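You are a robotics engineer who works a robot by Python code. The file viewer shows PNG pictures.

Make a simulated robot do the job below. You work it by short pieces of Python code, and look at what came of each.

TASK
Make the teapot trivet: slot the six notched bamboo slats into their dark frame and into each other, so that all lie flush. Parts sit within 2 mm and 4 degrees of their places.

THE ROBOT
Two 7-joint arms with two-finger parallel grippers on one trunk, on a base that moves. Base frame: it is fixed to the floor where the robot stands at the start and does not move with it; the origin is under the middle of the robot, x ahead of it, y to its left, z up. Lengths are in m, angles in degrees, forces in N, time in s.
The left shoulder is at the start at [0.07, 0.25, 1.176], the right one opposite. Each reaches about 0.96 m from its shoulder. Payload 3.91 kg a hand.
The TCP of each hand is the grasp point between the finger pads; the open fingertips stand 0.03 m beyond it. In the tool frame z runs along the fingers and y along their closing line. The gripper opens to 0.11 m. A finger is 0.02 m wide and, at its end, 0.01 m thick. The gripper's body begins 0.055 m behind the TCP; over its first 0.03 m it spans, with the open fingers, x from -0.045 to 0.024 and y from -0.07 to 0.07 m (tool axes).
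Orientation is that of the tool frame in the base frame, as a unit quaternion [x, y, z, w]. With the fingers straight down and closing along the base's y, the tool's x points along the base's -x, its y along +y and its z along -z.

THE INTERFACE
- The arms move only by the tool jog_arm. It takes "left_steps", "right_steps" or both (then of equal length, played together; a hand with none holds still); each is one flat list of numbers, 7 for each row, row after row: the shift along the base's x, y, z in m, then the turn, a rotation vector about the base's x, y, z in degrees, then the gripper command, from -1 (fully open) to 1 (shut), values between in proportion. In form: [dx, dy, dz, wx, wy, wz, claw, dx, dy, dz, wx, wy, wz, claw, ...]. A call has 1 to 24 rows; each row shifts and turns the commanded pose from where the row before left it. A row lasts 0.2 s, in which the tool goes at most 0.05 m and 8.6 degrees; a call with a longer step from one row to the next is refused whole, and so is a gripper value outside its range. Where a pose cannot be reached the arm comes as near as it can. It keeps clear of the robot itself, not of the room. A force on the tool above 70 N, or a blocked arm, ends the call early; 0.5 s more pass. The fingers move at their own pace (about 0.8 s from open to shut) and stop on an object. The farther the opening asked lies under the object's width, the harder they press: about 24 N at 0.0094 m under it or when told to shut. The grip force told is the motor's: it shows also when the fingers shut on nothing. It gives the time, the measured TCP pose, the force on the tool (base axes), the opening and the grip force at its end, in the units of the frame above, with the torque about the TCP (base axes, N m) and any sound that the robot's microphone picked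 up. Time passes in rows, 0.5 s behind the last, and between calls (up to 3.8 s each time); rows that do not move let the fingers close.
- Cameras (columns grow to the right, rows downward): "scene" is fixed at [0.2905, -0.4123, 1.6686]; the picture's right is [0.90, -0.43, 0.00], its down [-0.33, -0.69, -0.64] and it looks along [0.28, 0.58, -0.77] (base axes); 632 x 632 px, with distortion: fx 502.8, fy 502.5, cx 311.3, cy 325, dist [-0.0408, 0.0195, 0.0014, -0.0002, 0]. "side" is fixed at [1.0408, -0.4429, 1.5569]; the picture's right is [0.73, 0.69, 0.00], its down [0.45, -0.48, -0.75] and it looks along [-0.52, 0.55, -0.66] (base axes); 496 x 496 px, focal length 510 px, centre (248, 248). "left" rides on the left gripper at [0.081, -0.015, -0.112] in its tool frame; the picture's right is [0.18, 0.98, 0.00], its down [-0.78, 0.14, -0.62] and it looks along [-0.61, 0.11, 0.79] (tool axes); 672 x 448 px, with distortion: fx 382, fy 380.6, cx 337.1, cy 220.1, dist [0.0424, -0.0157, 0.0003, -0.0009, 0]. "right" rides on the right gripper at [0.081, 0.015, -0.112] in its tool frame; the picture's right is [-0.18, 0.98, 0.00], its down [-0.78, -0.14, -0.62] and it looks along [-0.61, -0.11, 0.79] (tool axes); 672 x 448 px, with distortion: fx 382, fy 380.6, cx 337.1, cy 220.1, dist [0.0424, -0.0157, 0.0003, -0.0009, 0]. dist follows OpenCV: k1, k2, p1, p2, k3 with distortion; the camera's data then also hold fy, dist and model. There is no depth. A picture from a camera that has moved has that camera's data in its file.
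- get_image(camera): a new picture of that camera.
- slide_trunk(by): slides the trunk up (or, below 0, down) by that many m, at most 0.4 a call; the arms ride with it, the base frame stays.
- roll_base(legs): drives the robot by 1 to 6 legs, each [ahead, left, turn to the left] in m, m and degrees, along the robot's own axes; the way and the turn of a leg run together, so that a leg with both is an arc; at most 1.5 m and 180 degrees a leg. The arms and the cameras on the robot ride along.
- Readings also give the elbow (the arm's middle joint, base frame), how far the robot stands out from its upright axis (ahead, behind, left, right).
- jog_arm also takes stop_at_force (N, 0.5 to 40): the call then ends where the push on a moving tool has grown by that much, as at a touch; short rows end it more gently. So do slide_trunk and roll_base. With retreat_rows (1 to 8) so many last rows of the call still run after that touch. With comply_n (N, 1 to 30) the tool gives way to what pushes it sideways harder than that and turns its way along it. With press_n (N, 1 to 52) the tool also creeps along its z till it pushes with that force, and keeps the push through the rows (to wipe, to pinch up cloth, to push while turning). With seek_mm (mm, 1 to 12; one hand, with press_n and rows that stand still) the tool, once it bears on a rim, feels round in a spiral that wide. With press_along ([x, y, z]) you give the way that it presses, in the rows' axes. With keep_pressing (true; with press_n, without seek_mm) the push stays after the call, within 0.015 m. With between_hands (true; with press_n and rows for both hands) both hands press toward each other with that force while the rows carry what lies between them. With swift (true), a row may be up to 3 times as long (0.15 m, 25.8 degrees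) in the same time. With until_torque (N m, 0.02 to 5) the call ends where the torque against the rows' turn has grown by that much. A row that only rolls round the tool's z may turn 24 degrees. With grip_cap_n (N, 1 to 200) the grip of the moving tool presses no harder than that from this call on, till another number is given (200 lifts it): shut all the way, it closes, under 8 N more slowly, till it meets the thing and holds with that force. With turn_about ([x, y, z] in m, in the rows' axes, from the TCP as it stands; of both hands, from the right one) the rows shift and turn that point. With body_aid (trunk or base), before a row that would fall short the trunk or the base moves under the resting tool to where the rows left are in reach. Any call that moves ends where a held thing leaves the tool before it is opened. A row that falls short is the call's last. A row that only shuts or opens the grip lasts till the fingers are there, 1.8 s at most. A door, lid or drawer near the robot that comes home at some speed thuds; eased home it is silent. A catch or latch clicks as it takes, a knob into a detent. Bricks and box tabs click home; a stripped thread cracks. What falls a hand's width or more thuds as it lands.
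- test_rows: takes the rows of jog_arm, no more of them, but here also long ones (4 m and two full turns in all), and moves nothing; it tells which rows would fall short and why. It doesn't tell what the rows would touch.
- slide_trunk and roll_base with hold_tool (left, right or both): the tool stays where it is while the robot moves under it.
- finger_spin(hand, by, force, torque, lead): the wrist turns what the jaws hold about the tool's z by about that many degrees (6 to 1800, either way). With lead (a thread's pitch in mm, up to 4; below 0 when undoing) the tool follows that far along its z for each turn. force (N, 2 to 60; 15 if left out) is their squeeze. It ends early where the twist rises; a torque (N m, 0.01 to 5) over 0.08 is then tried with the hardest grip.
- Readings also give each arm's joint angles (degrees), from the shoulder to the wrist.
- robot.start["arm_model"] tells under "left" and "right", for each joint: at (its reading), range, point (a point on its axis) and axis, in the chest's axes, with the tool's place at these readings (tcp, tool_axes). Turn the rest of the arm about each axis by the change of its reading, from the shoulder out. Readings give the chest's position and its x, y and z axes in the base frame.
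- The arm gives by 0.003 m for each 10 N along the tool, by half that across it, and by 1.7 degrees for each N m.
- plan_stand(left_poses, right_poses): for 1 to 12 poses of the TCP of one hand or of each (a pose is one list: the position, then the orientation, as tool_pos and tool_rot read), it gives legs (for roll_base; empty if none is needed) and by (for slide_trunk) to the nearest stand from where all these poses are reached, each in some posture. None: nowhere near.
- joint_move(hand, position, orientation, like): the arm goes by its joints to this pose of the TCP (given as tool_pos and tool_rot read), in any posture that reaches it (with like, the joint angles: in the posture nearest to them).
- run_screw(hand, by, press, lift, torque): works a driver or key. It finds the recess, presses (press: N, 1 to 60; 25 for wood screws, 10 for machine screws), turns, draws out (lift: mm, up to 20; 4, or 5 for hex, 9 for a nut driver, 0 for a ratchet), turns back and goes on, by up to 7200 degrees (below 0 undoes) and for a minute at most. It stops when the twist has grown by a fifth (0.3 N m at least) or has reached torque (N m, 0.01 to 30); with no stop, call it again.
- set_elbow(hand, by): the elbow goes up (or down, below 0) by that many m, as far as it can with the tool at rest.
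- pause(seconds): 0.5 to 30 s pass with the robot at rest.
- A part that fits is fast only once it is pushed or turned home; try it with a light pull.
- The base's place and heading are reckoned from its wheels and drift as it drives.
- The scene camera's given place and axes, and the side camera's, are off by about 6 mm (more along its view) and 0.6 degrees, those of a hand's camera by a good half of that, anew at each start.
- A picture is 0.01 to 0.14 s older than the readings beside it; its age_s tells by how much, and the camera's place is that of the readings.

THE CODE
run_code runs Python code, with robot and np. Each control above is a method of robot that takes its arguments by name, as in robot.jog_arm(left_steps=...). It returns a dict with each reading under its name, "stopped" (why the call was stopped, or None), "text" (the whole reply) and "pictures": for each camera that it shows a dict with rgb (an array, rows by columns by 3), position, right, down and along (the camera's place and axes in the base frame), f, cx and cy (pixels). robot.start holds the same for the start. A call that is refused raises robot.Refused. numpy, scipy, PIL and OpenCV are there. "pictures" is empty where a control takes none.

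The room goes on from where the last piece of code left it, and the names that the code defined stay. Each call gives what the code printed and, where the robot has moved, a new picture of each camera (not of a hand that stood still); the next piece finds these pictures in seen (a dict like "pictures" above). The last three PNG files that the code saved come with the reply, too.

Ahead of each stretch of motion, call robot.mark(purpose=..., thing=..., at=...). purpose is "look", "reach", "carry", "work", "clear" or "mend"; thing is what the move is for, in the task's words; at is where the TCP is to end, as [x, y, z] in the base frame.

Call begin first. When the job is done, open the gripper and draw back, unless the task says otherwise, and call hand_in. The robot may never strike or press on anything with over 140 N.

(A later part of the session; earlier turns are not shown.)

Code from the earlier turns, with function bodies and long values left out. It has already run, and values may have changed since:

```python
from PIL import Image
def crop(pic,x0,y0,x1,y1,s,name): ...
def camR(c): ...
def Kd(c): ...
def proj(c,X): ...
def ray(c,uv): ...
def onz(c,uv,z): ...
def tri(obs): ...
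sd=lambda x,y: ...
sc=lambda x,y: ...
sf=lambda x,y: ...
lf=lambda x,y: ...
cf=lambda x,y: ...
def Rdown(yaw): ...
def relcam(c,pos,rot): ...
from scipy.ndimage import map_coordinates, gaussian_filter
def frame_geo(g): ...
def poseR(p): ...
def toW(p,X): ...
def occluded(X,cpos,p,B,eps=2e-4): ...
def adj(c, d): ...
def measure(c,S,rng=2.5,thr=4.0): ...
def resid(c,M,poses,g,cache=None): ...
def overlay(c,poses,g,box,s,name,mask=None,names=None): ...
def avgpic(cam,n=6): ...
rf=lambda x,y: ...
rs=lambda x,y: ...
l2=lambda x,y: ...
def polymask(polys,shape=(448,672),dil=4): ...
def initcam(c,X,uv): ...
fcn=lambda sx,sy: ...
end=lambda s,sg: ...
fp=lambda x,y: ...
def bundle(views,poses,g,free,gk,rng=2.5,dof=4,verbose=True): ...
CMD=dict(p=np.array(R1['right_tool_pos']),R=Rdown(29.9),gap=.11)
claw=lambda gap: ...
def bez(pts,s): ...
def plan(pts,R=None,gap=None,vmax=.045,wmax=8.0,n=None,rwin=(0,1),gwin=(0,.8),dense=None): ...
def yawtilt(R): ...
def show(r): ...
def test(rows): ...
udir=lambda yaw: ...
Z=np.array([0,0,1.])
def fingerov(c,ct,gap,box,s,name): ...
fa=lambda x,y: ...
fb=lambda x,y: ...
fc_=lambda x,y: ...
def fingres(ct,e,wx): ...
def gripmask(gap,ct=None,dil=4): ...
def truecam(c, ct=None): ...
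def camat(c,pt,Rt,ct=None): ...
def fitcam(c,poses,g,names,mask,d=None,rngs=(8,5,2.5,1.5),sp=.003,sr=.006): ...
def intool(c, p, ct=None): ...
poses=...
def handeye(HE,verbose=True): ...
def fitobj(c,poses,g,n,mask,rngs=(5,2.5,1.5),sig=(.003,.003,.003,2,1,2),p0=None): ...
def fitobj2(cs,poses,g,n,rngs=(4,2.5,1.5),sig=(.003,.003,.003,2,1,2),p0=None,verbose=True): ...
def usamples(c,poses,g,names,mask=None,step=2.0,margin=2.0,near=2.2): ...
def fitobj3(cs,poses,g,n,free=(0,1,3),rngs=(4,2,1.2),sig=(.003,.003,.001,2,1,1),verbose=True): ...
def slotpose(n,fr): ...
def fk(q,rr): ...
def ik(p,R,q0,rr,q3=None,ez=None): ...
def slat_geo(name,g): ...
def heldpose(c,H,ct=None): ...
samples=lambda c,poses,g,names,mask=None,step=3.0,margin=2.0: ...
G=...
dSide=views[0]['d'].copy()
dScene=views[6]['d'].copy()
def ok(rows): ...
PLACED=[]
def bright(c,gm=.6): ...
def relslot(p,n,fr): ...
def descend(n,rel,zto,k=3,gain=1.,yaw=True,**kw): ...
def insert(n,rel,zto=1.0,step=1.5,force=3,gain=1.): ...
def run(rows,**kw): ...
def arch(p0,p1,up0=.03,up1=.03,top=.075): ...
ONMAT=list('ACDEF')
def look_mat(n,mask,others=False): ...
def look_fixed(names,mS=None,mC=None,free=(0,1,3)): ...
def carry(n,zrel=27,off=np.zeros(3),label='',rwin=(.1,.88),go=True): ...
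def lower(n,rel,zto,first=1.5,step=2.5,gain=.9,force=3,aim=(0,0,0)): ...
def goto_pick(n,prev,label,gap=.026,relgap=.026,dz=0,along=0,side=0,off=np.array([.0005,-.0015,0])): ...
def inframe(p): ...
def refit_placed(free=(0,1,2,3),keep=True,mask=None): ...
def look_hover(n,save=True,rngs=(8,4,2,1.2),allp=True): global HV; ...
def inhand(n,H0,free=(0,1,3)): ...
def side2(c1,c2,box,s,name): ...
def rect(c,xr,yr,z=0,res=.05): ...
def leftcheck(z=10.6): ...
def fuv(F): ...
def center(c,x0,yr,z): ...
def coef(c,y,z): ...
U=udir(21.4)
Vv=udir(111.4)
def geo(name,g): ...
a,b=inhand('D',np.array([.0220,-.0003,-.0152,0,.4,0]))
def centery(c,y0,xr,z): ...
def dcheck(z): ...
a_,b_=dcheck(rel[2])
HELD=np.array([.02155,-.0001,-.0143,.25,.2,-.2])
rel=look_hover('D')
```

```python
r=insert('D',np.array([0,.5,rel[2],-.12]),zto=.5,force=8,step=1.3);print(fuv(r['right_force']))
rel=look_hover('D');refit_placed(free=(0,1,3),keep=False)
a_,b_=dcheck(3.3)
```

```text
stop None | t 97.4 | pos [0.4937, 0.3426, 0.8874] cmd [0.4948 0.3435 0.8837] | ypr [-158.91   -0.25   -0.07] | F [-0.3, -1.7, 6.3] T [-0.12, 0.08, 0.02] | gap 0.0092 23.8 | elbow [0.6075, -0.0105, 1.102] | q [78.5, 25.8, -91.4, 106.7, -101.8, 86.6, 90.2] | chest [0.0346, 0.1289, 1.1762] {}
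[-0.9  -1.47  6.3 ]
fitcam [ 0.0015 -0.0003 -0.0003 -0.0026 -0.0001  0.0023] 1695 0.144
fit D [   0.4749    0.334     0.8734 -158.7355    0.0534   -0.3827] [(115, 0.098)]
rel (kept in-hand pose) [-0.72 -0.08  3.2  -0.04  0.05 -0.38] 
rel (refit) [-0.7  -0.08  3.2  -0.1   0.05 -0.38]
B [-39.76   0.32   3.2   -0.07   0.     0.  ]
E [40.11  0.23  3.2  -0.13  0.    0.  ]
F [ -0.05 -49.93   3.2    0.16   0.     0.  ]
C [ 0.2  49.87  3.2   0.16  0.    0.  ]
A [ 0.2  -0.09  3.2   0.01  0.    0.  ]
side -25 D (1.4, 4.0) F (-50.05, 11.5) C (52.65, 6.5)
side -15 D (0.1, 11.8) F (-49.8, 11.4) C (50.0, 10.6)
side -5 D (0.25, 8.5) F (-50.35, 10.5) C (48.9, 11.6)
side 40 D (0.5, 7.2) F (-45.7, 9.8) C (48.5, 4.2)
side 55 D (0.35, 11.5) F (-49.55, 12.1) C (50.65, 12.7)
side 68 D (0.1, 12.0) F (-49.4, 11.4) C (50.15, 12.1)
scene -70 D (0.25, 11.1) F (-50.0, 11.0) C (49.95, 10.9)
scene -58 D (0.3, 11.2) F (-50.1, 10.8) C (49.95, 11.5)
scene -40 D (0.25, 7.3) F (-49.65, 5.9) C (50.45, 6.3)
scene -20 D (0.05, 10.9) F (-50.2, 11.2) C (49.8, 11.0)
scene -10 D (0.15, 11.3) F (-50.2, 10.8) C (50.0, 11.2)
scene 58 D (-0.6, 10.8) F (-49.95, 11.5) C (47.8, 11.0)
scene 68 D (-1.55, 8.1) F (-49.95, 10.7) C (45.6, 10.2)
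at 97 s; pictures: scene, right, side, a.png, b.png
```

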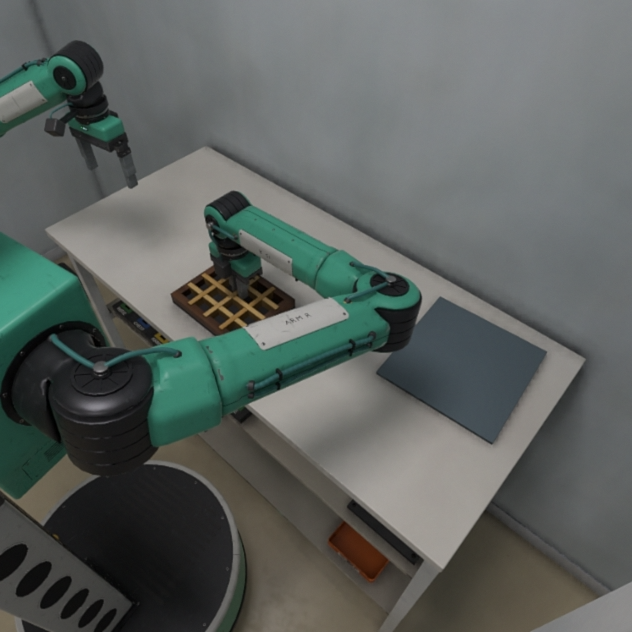

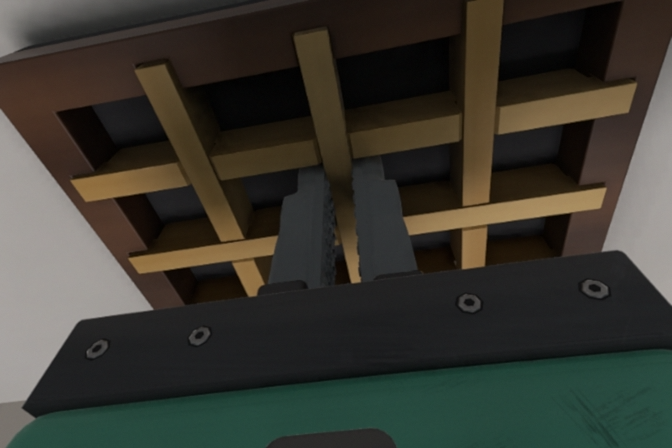

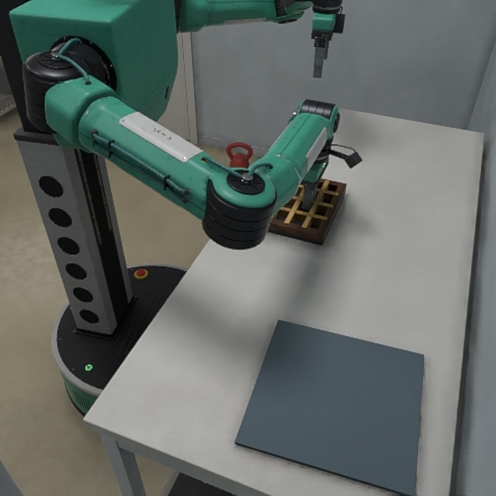

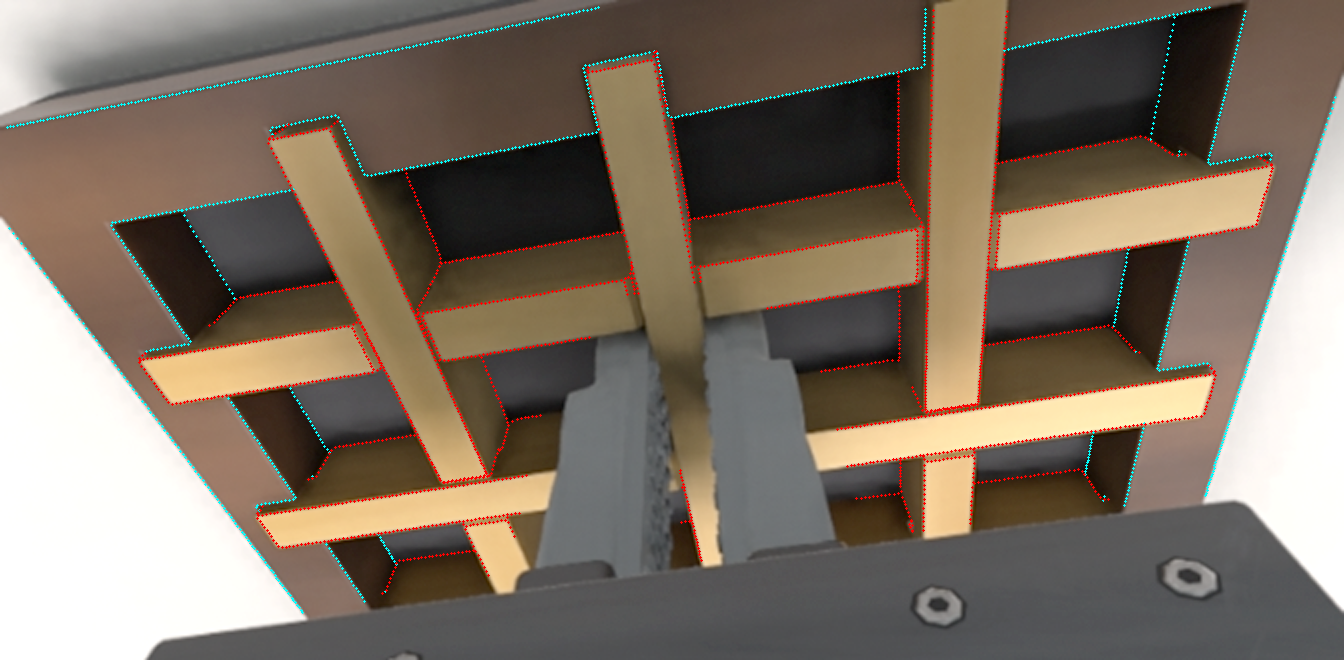

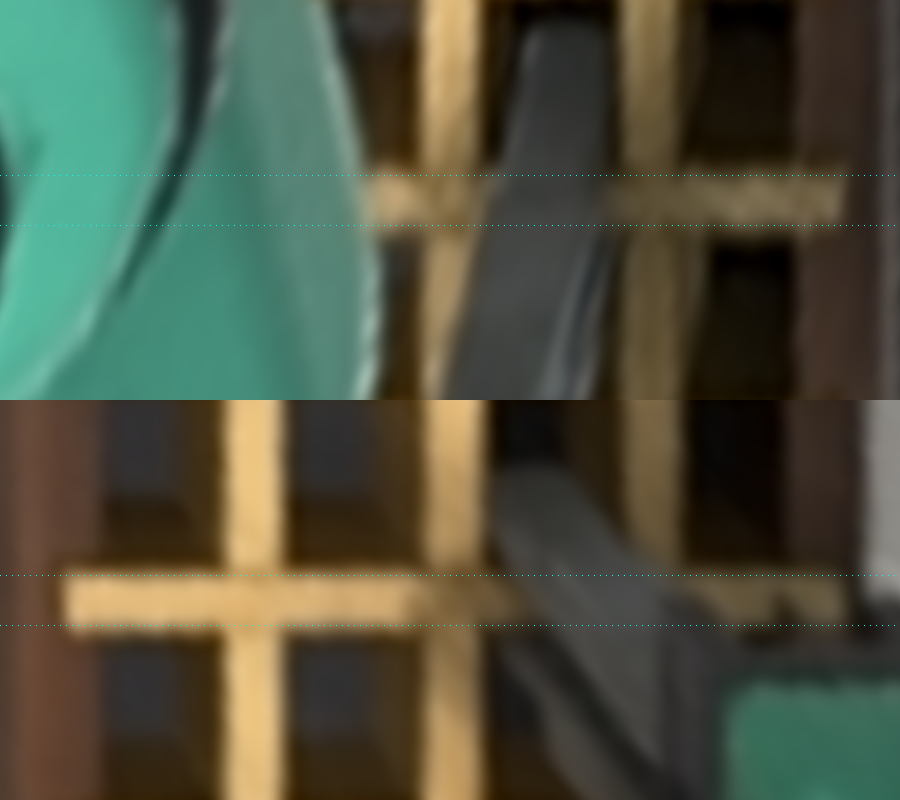

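```python
poses['D']=HV['ps']['D'].copy();poses['D'][4:]=0;PLACED.append('D')
endp=poses['fr'][:3]+U*.065-Vv*.11+Z*.19
p_now=CMD['p'].copy();CMD['p']=p_now+Z*.003;CMD['gap']=.024
a0=CMD['p']+Z*.035
dense=np.r_[np.linspace(CMD['p'],a0,20)[:-1],bez([a0,a0+Z*.09,endp],np.linspace(0,1,200))]
rows=plan(None,None,.11,dense=dense,gwin=(.2,.9),vmax=.04);CMD['p']=p_now
first=[[0,0,.003,0,0,0,claw(.024)],[0,0,0,0,0,0,claw(.024)]]
if ok(np.r_[first,rows]):
    robot.mark(purpose='clear',thing='finished trivet',at=list(map(float,endp)))
    r=run(first)
    if r['right_finger_gap']>.018: r=run(rows)
raw=avgpic('right',10);c,pt,Rt=truecam(raw);c['avg']=raw['avg']*1.4
ps={k:poses[k].copy() for k in ['fr']+PLACED};m110=gripmask(.11)
d=fitcam(c,ps,G,list(ps),m110,rngs=(6,3,2,1.2));cF=adj(c,d)
a=adj(avgpic('side'),dSide);b=adj(avgpic('scene'),dScene)
print('frame',poses['fr']);fitobj3([(b,None)],ps,G,'fr')
for k in PLACED:
    p=fitobj3([(cF,m110),(b,None)],ps,G,k,free=(0,1,2,3,5),rngs=(2,1.2),verbose=False);print(k,relslot(p,k,poses['fr']).round(2))
uv=proj(cF,toW(poses['fr'],np.array([[x,y,0] for x in (-.1,.1) for y in (-.12,.12)])));x0,y0=np.maximum(uv.min(0),0).astype(int);x1,y1=uv.max(0).astype(int)
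crop(np.clip(c['avg'],0,255).astype(np.uint8),x0,y0,x1,y1,4,'a.png');crop(bright(a,.7)['avg'].astype(np.uint8),240,160,355,250,8,'b.png');crop(bright(b,.7)['avg'].astype(np.uint8),165,248,302,358,7,'c.png')
```

```text
every row is in reach
stop None | t 98.2 | pos [0.4936, 0.3427, 0.8876] cmd [0.4948 0.3435 0.8867] | ypr [-158.91   -0.13   -0.09] | F [-0.5, -0.1, 0.8] T [-0.05, -0.01, 0.0] | gap 0.0238 0.0 | elbow [0.6075, -0.0105, 1.102] | q [78.6, 25.8, -91.4, 106.7, -101.7, 86.7, 90.3] | chest [0.035, 0.1292, 1.176] {}
stop None | t 100.4 | pos [0.5739, 0.2558, 1.0597] cmd [0.5749 0.255  1.0602] | ypr [-159.13   -0.36   -0.05] | F [-0.3, -0.5, 0.4] T [0.0, 0.04, -0.01] | gap 0.1075 0.1 | elbow [0.6142, -0.1119, 1.1891] | q [91.3, 40.6, -80.5, 110.1, -85.6, 99.0, 78.8] | chest [0.0353, 0.1287, 1.1784] {}
fitcam [-0.0003  0.0007  0.0007 -0.0025 -0.0017  0.0037] 1161 0.159
frame [ 0.4742  0.3337  0.8702 21.3664  0.      0.    ]
fit fr [ 0.4743  0.3337  0.8702 21.4036  0.      0.    ] [(209, 0.069)]
B [-0.37 -0.59  3.79 -0.12  0.    0.04]
E [ 0.07  0.33  3.73 -0.11  0.   -0.06]
F [-0.38  0.11  3.62  0.31  0.   -0.49]
C [-0.29  0.62  4.09  0.13  0.    0.1 ]
A [ 0.39  0.44  3.74  0.01  0.   -0.02]
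D [-1.03  0.04  3.59  0.08  0.   -0.51]
at 100 s; pictures: scene, right, side, a.png, b.png, c.png
```

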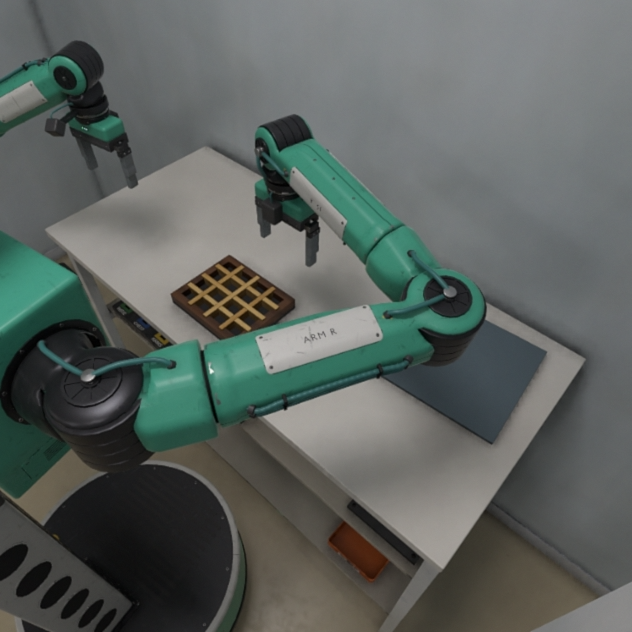

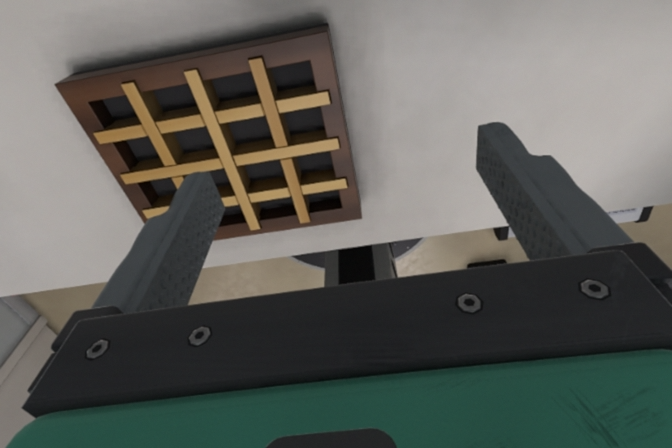

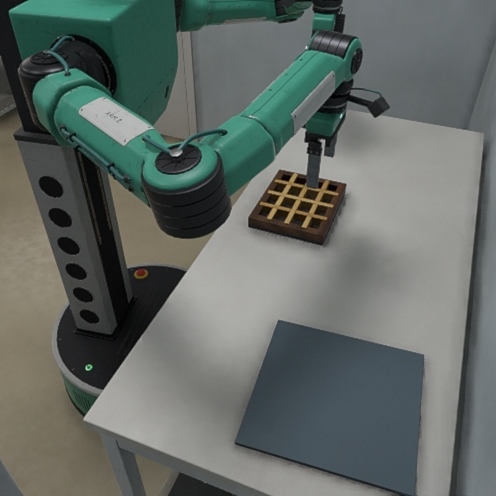

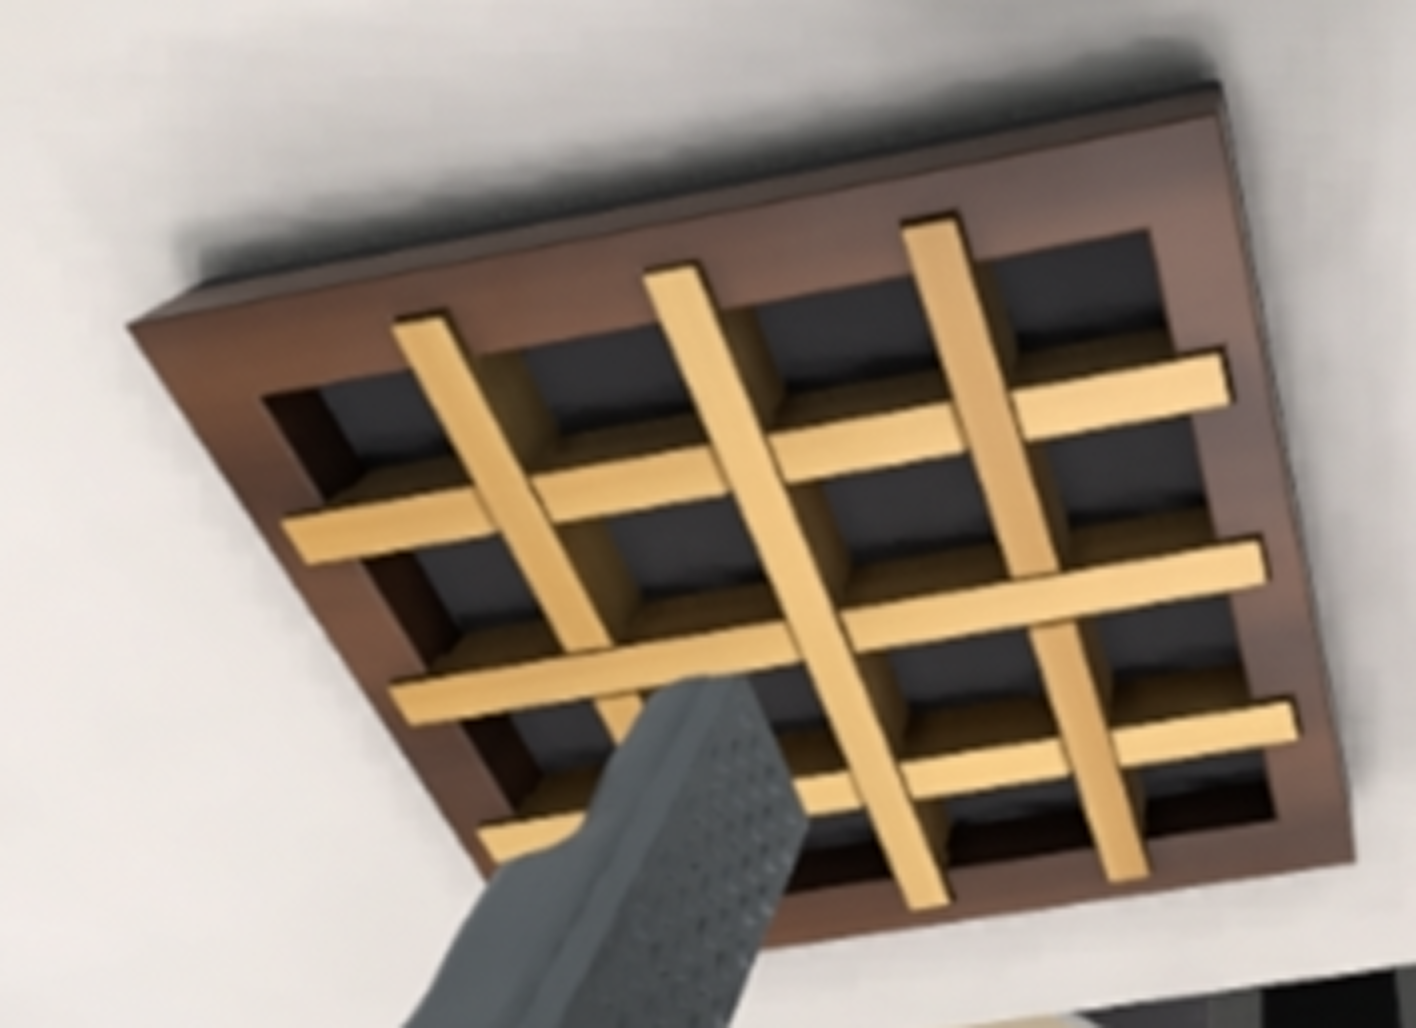

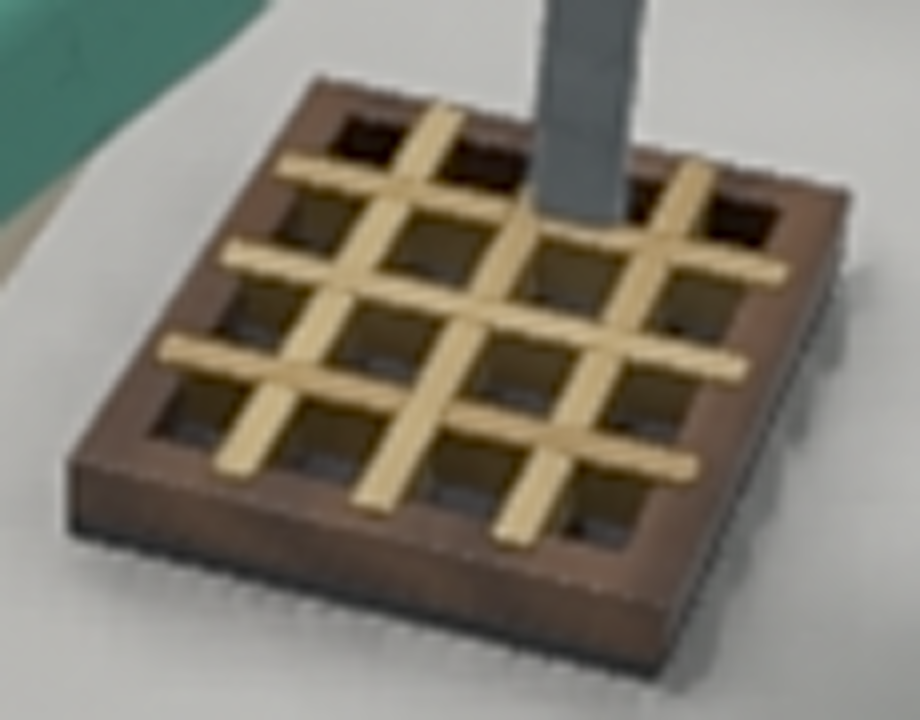

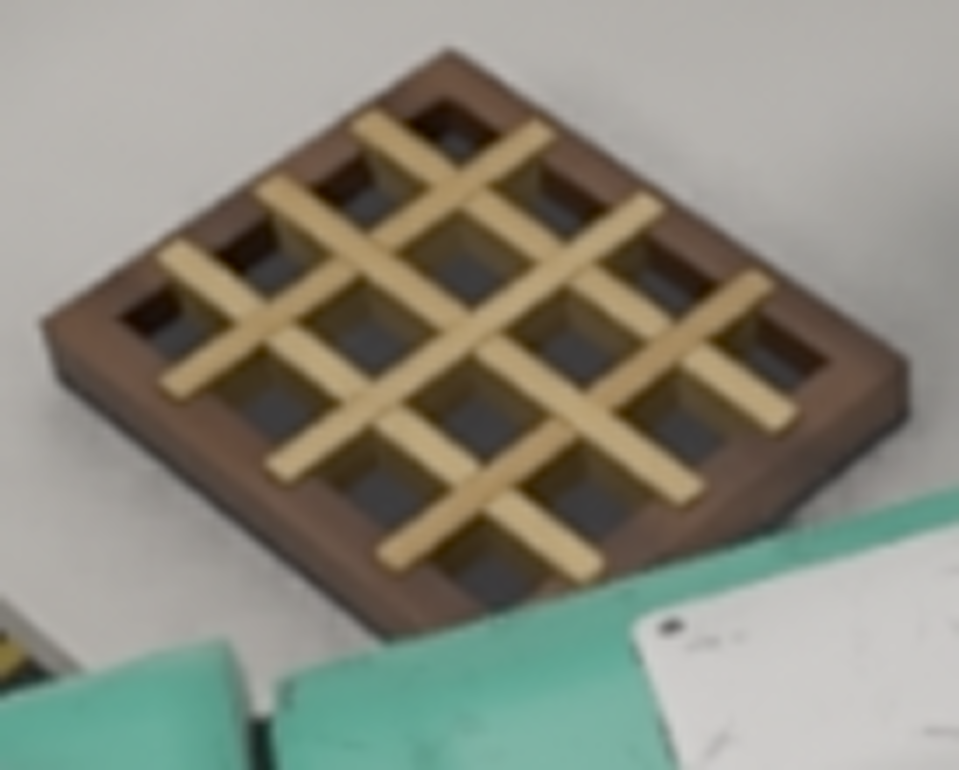

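Request:
hand_in()

```text
Handed in.
```

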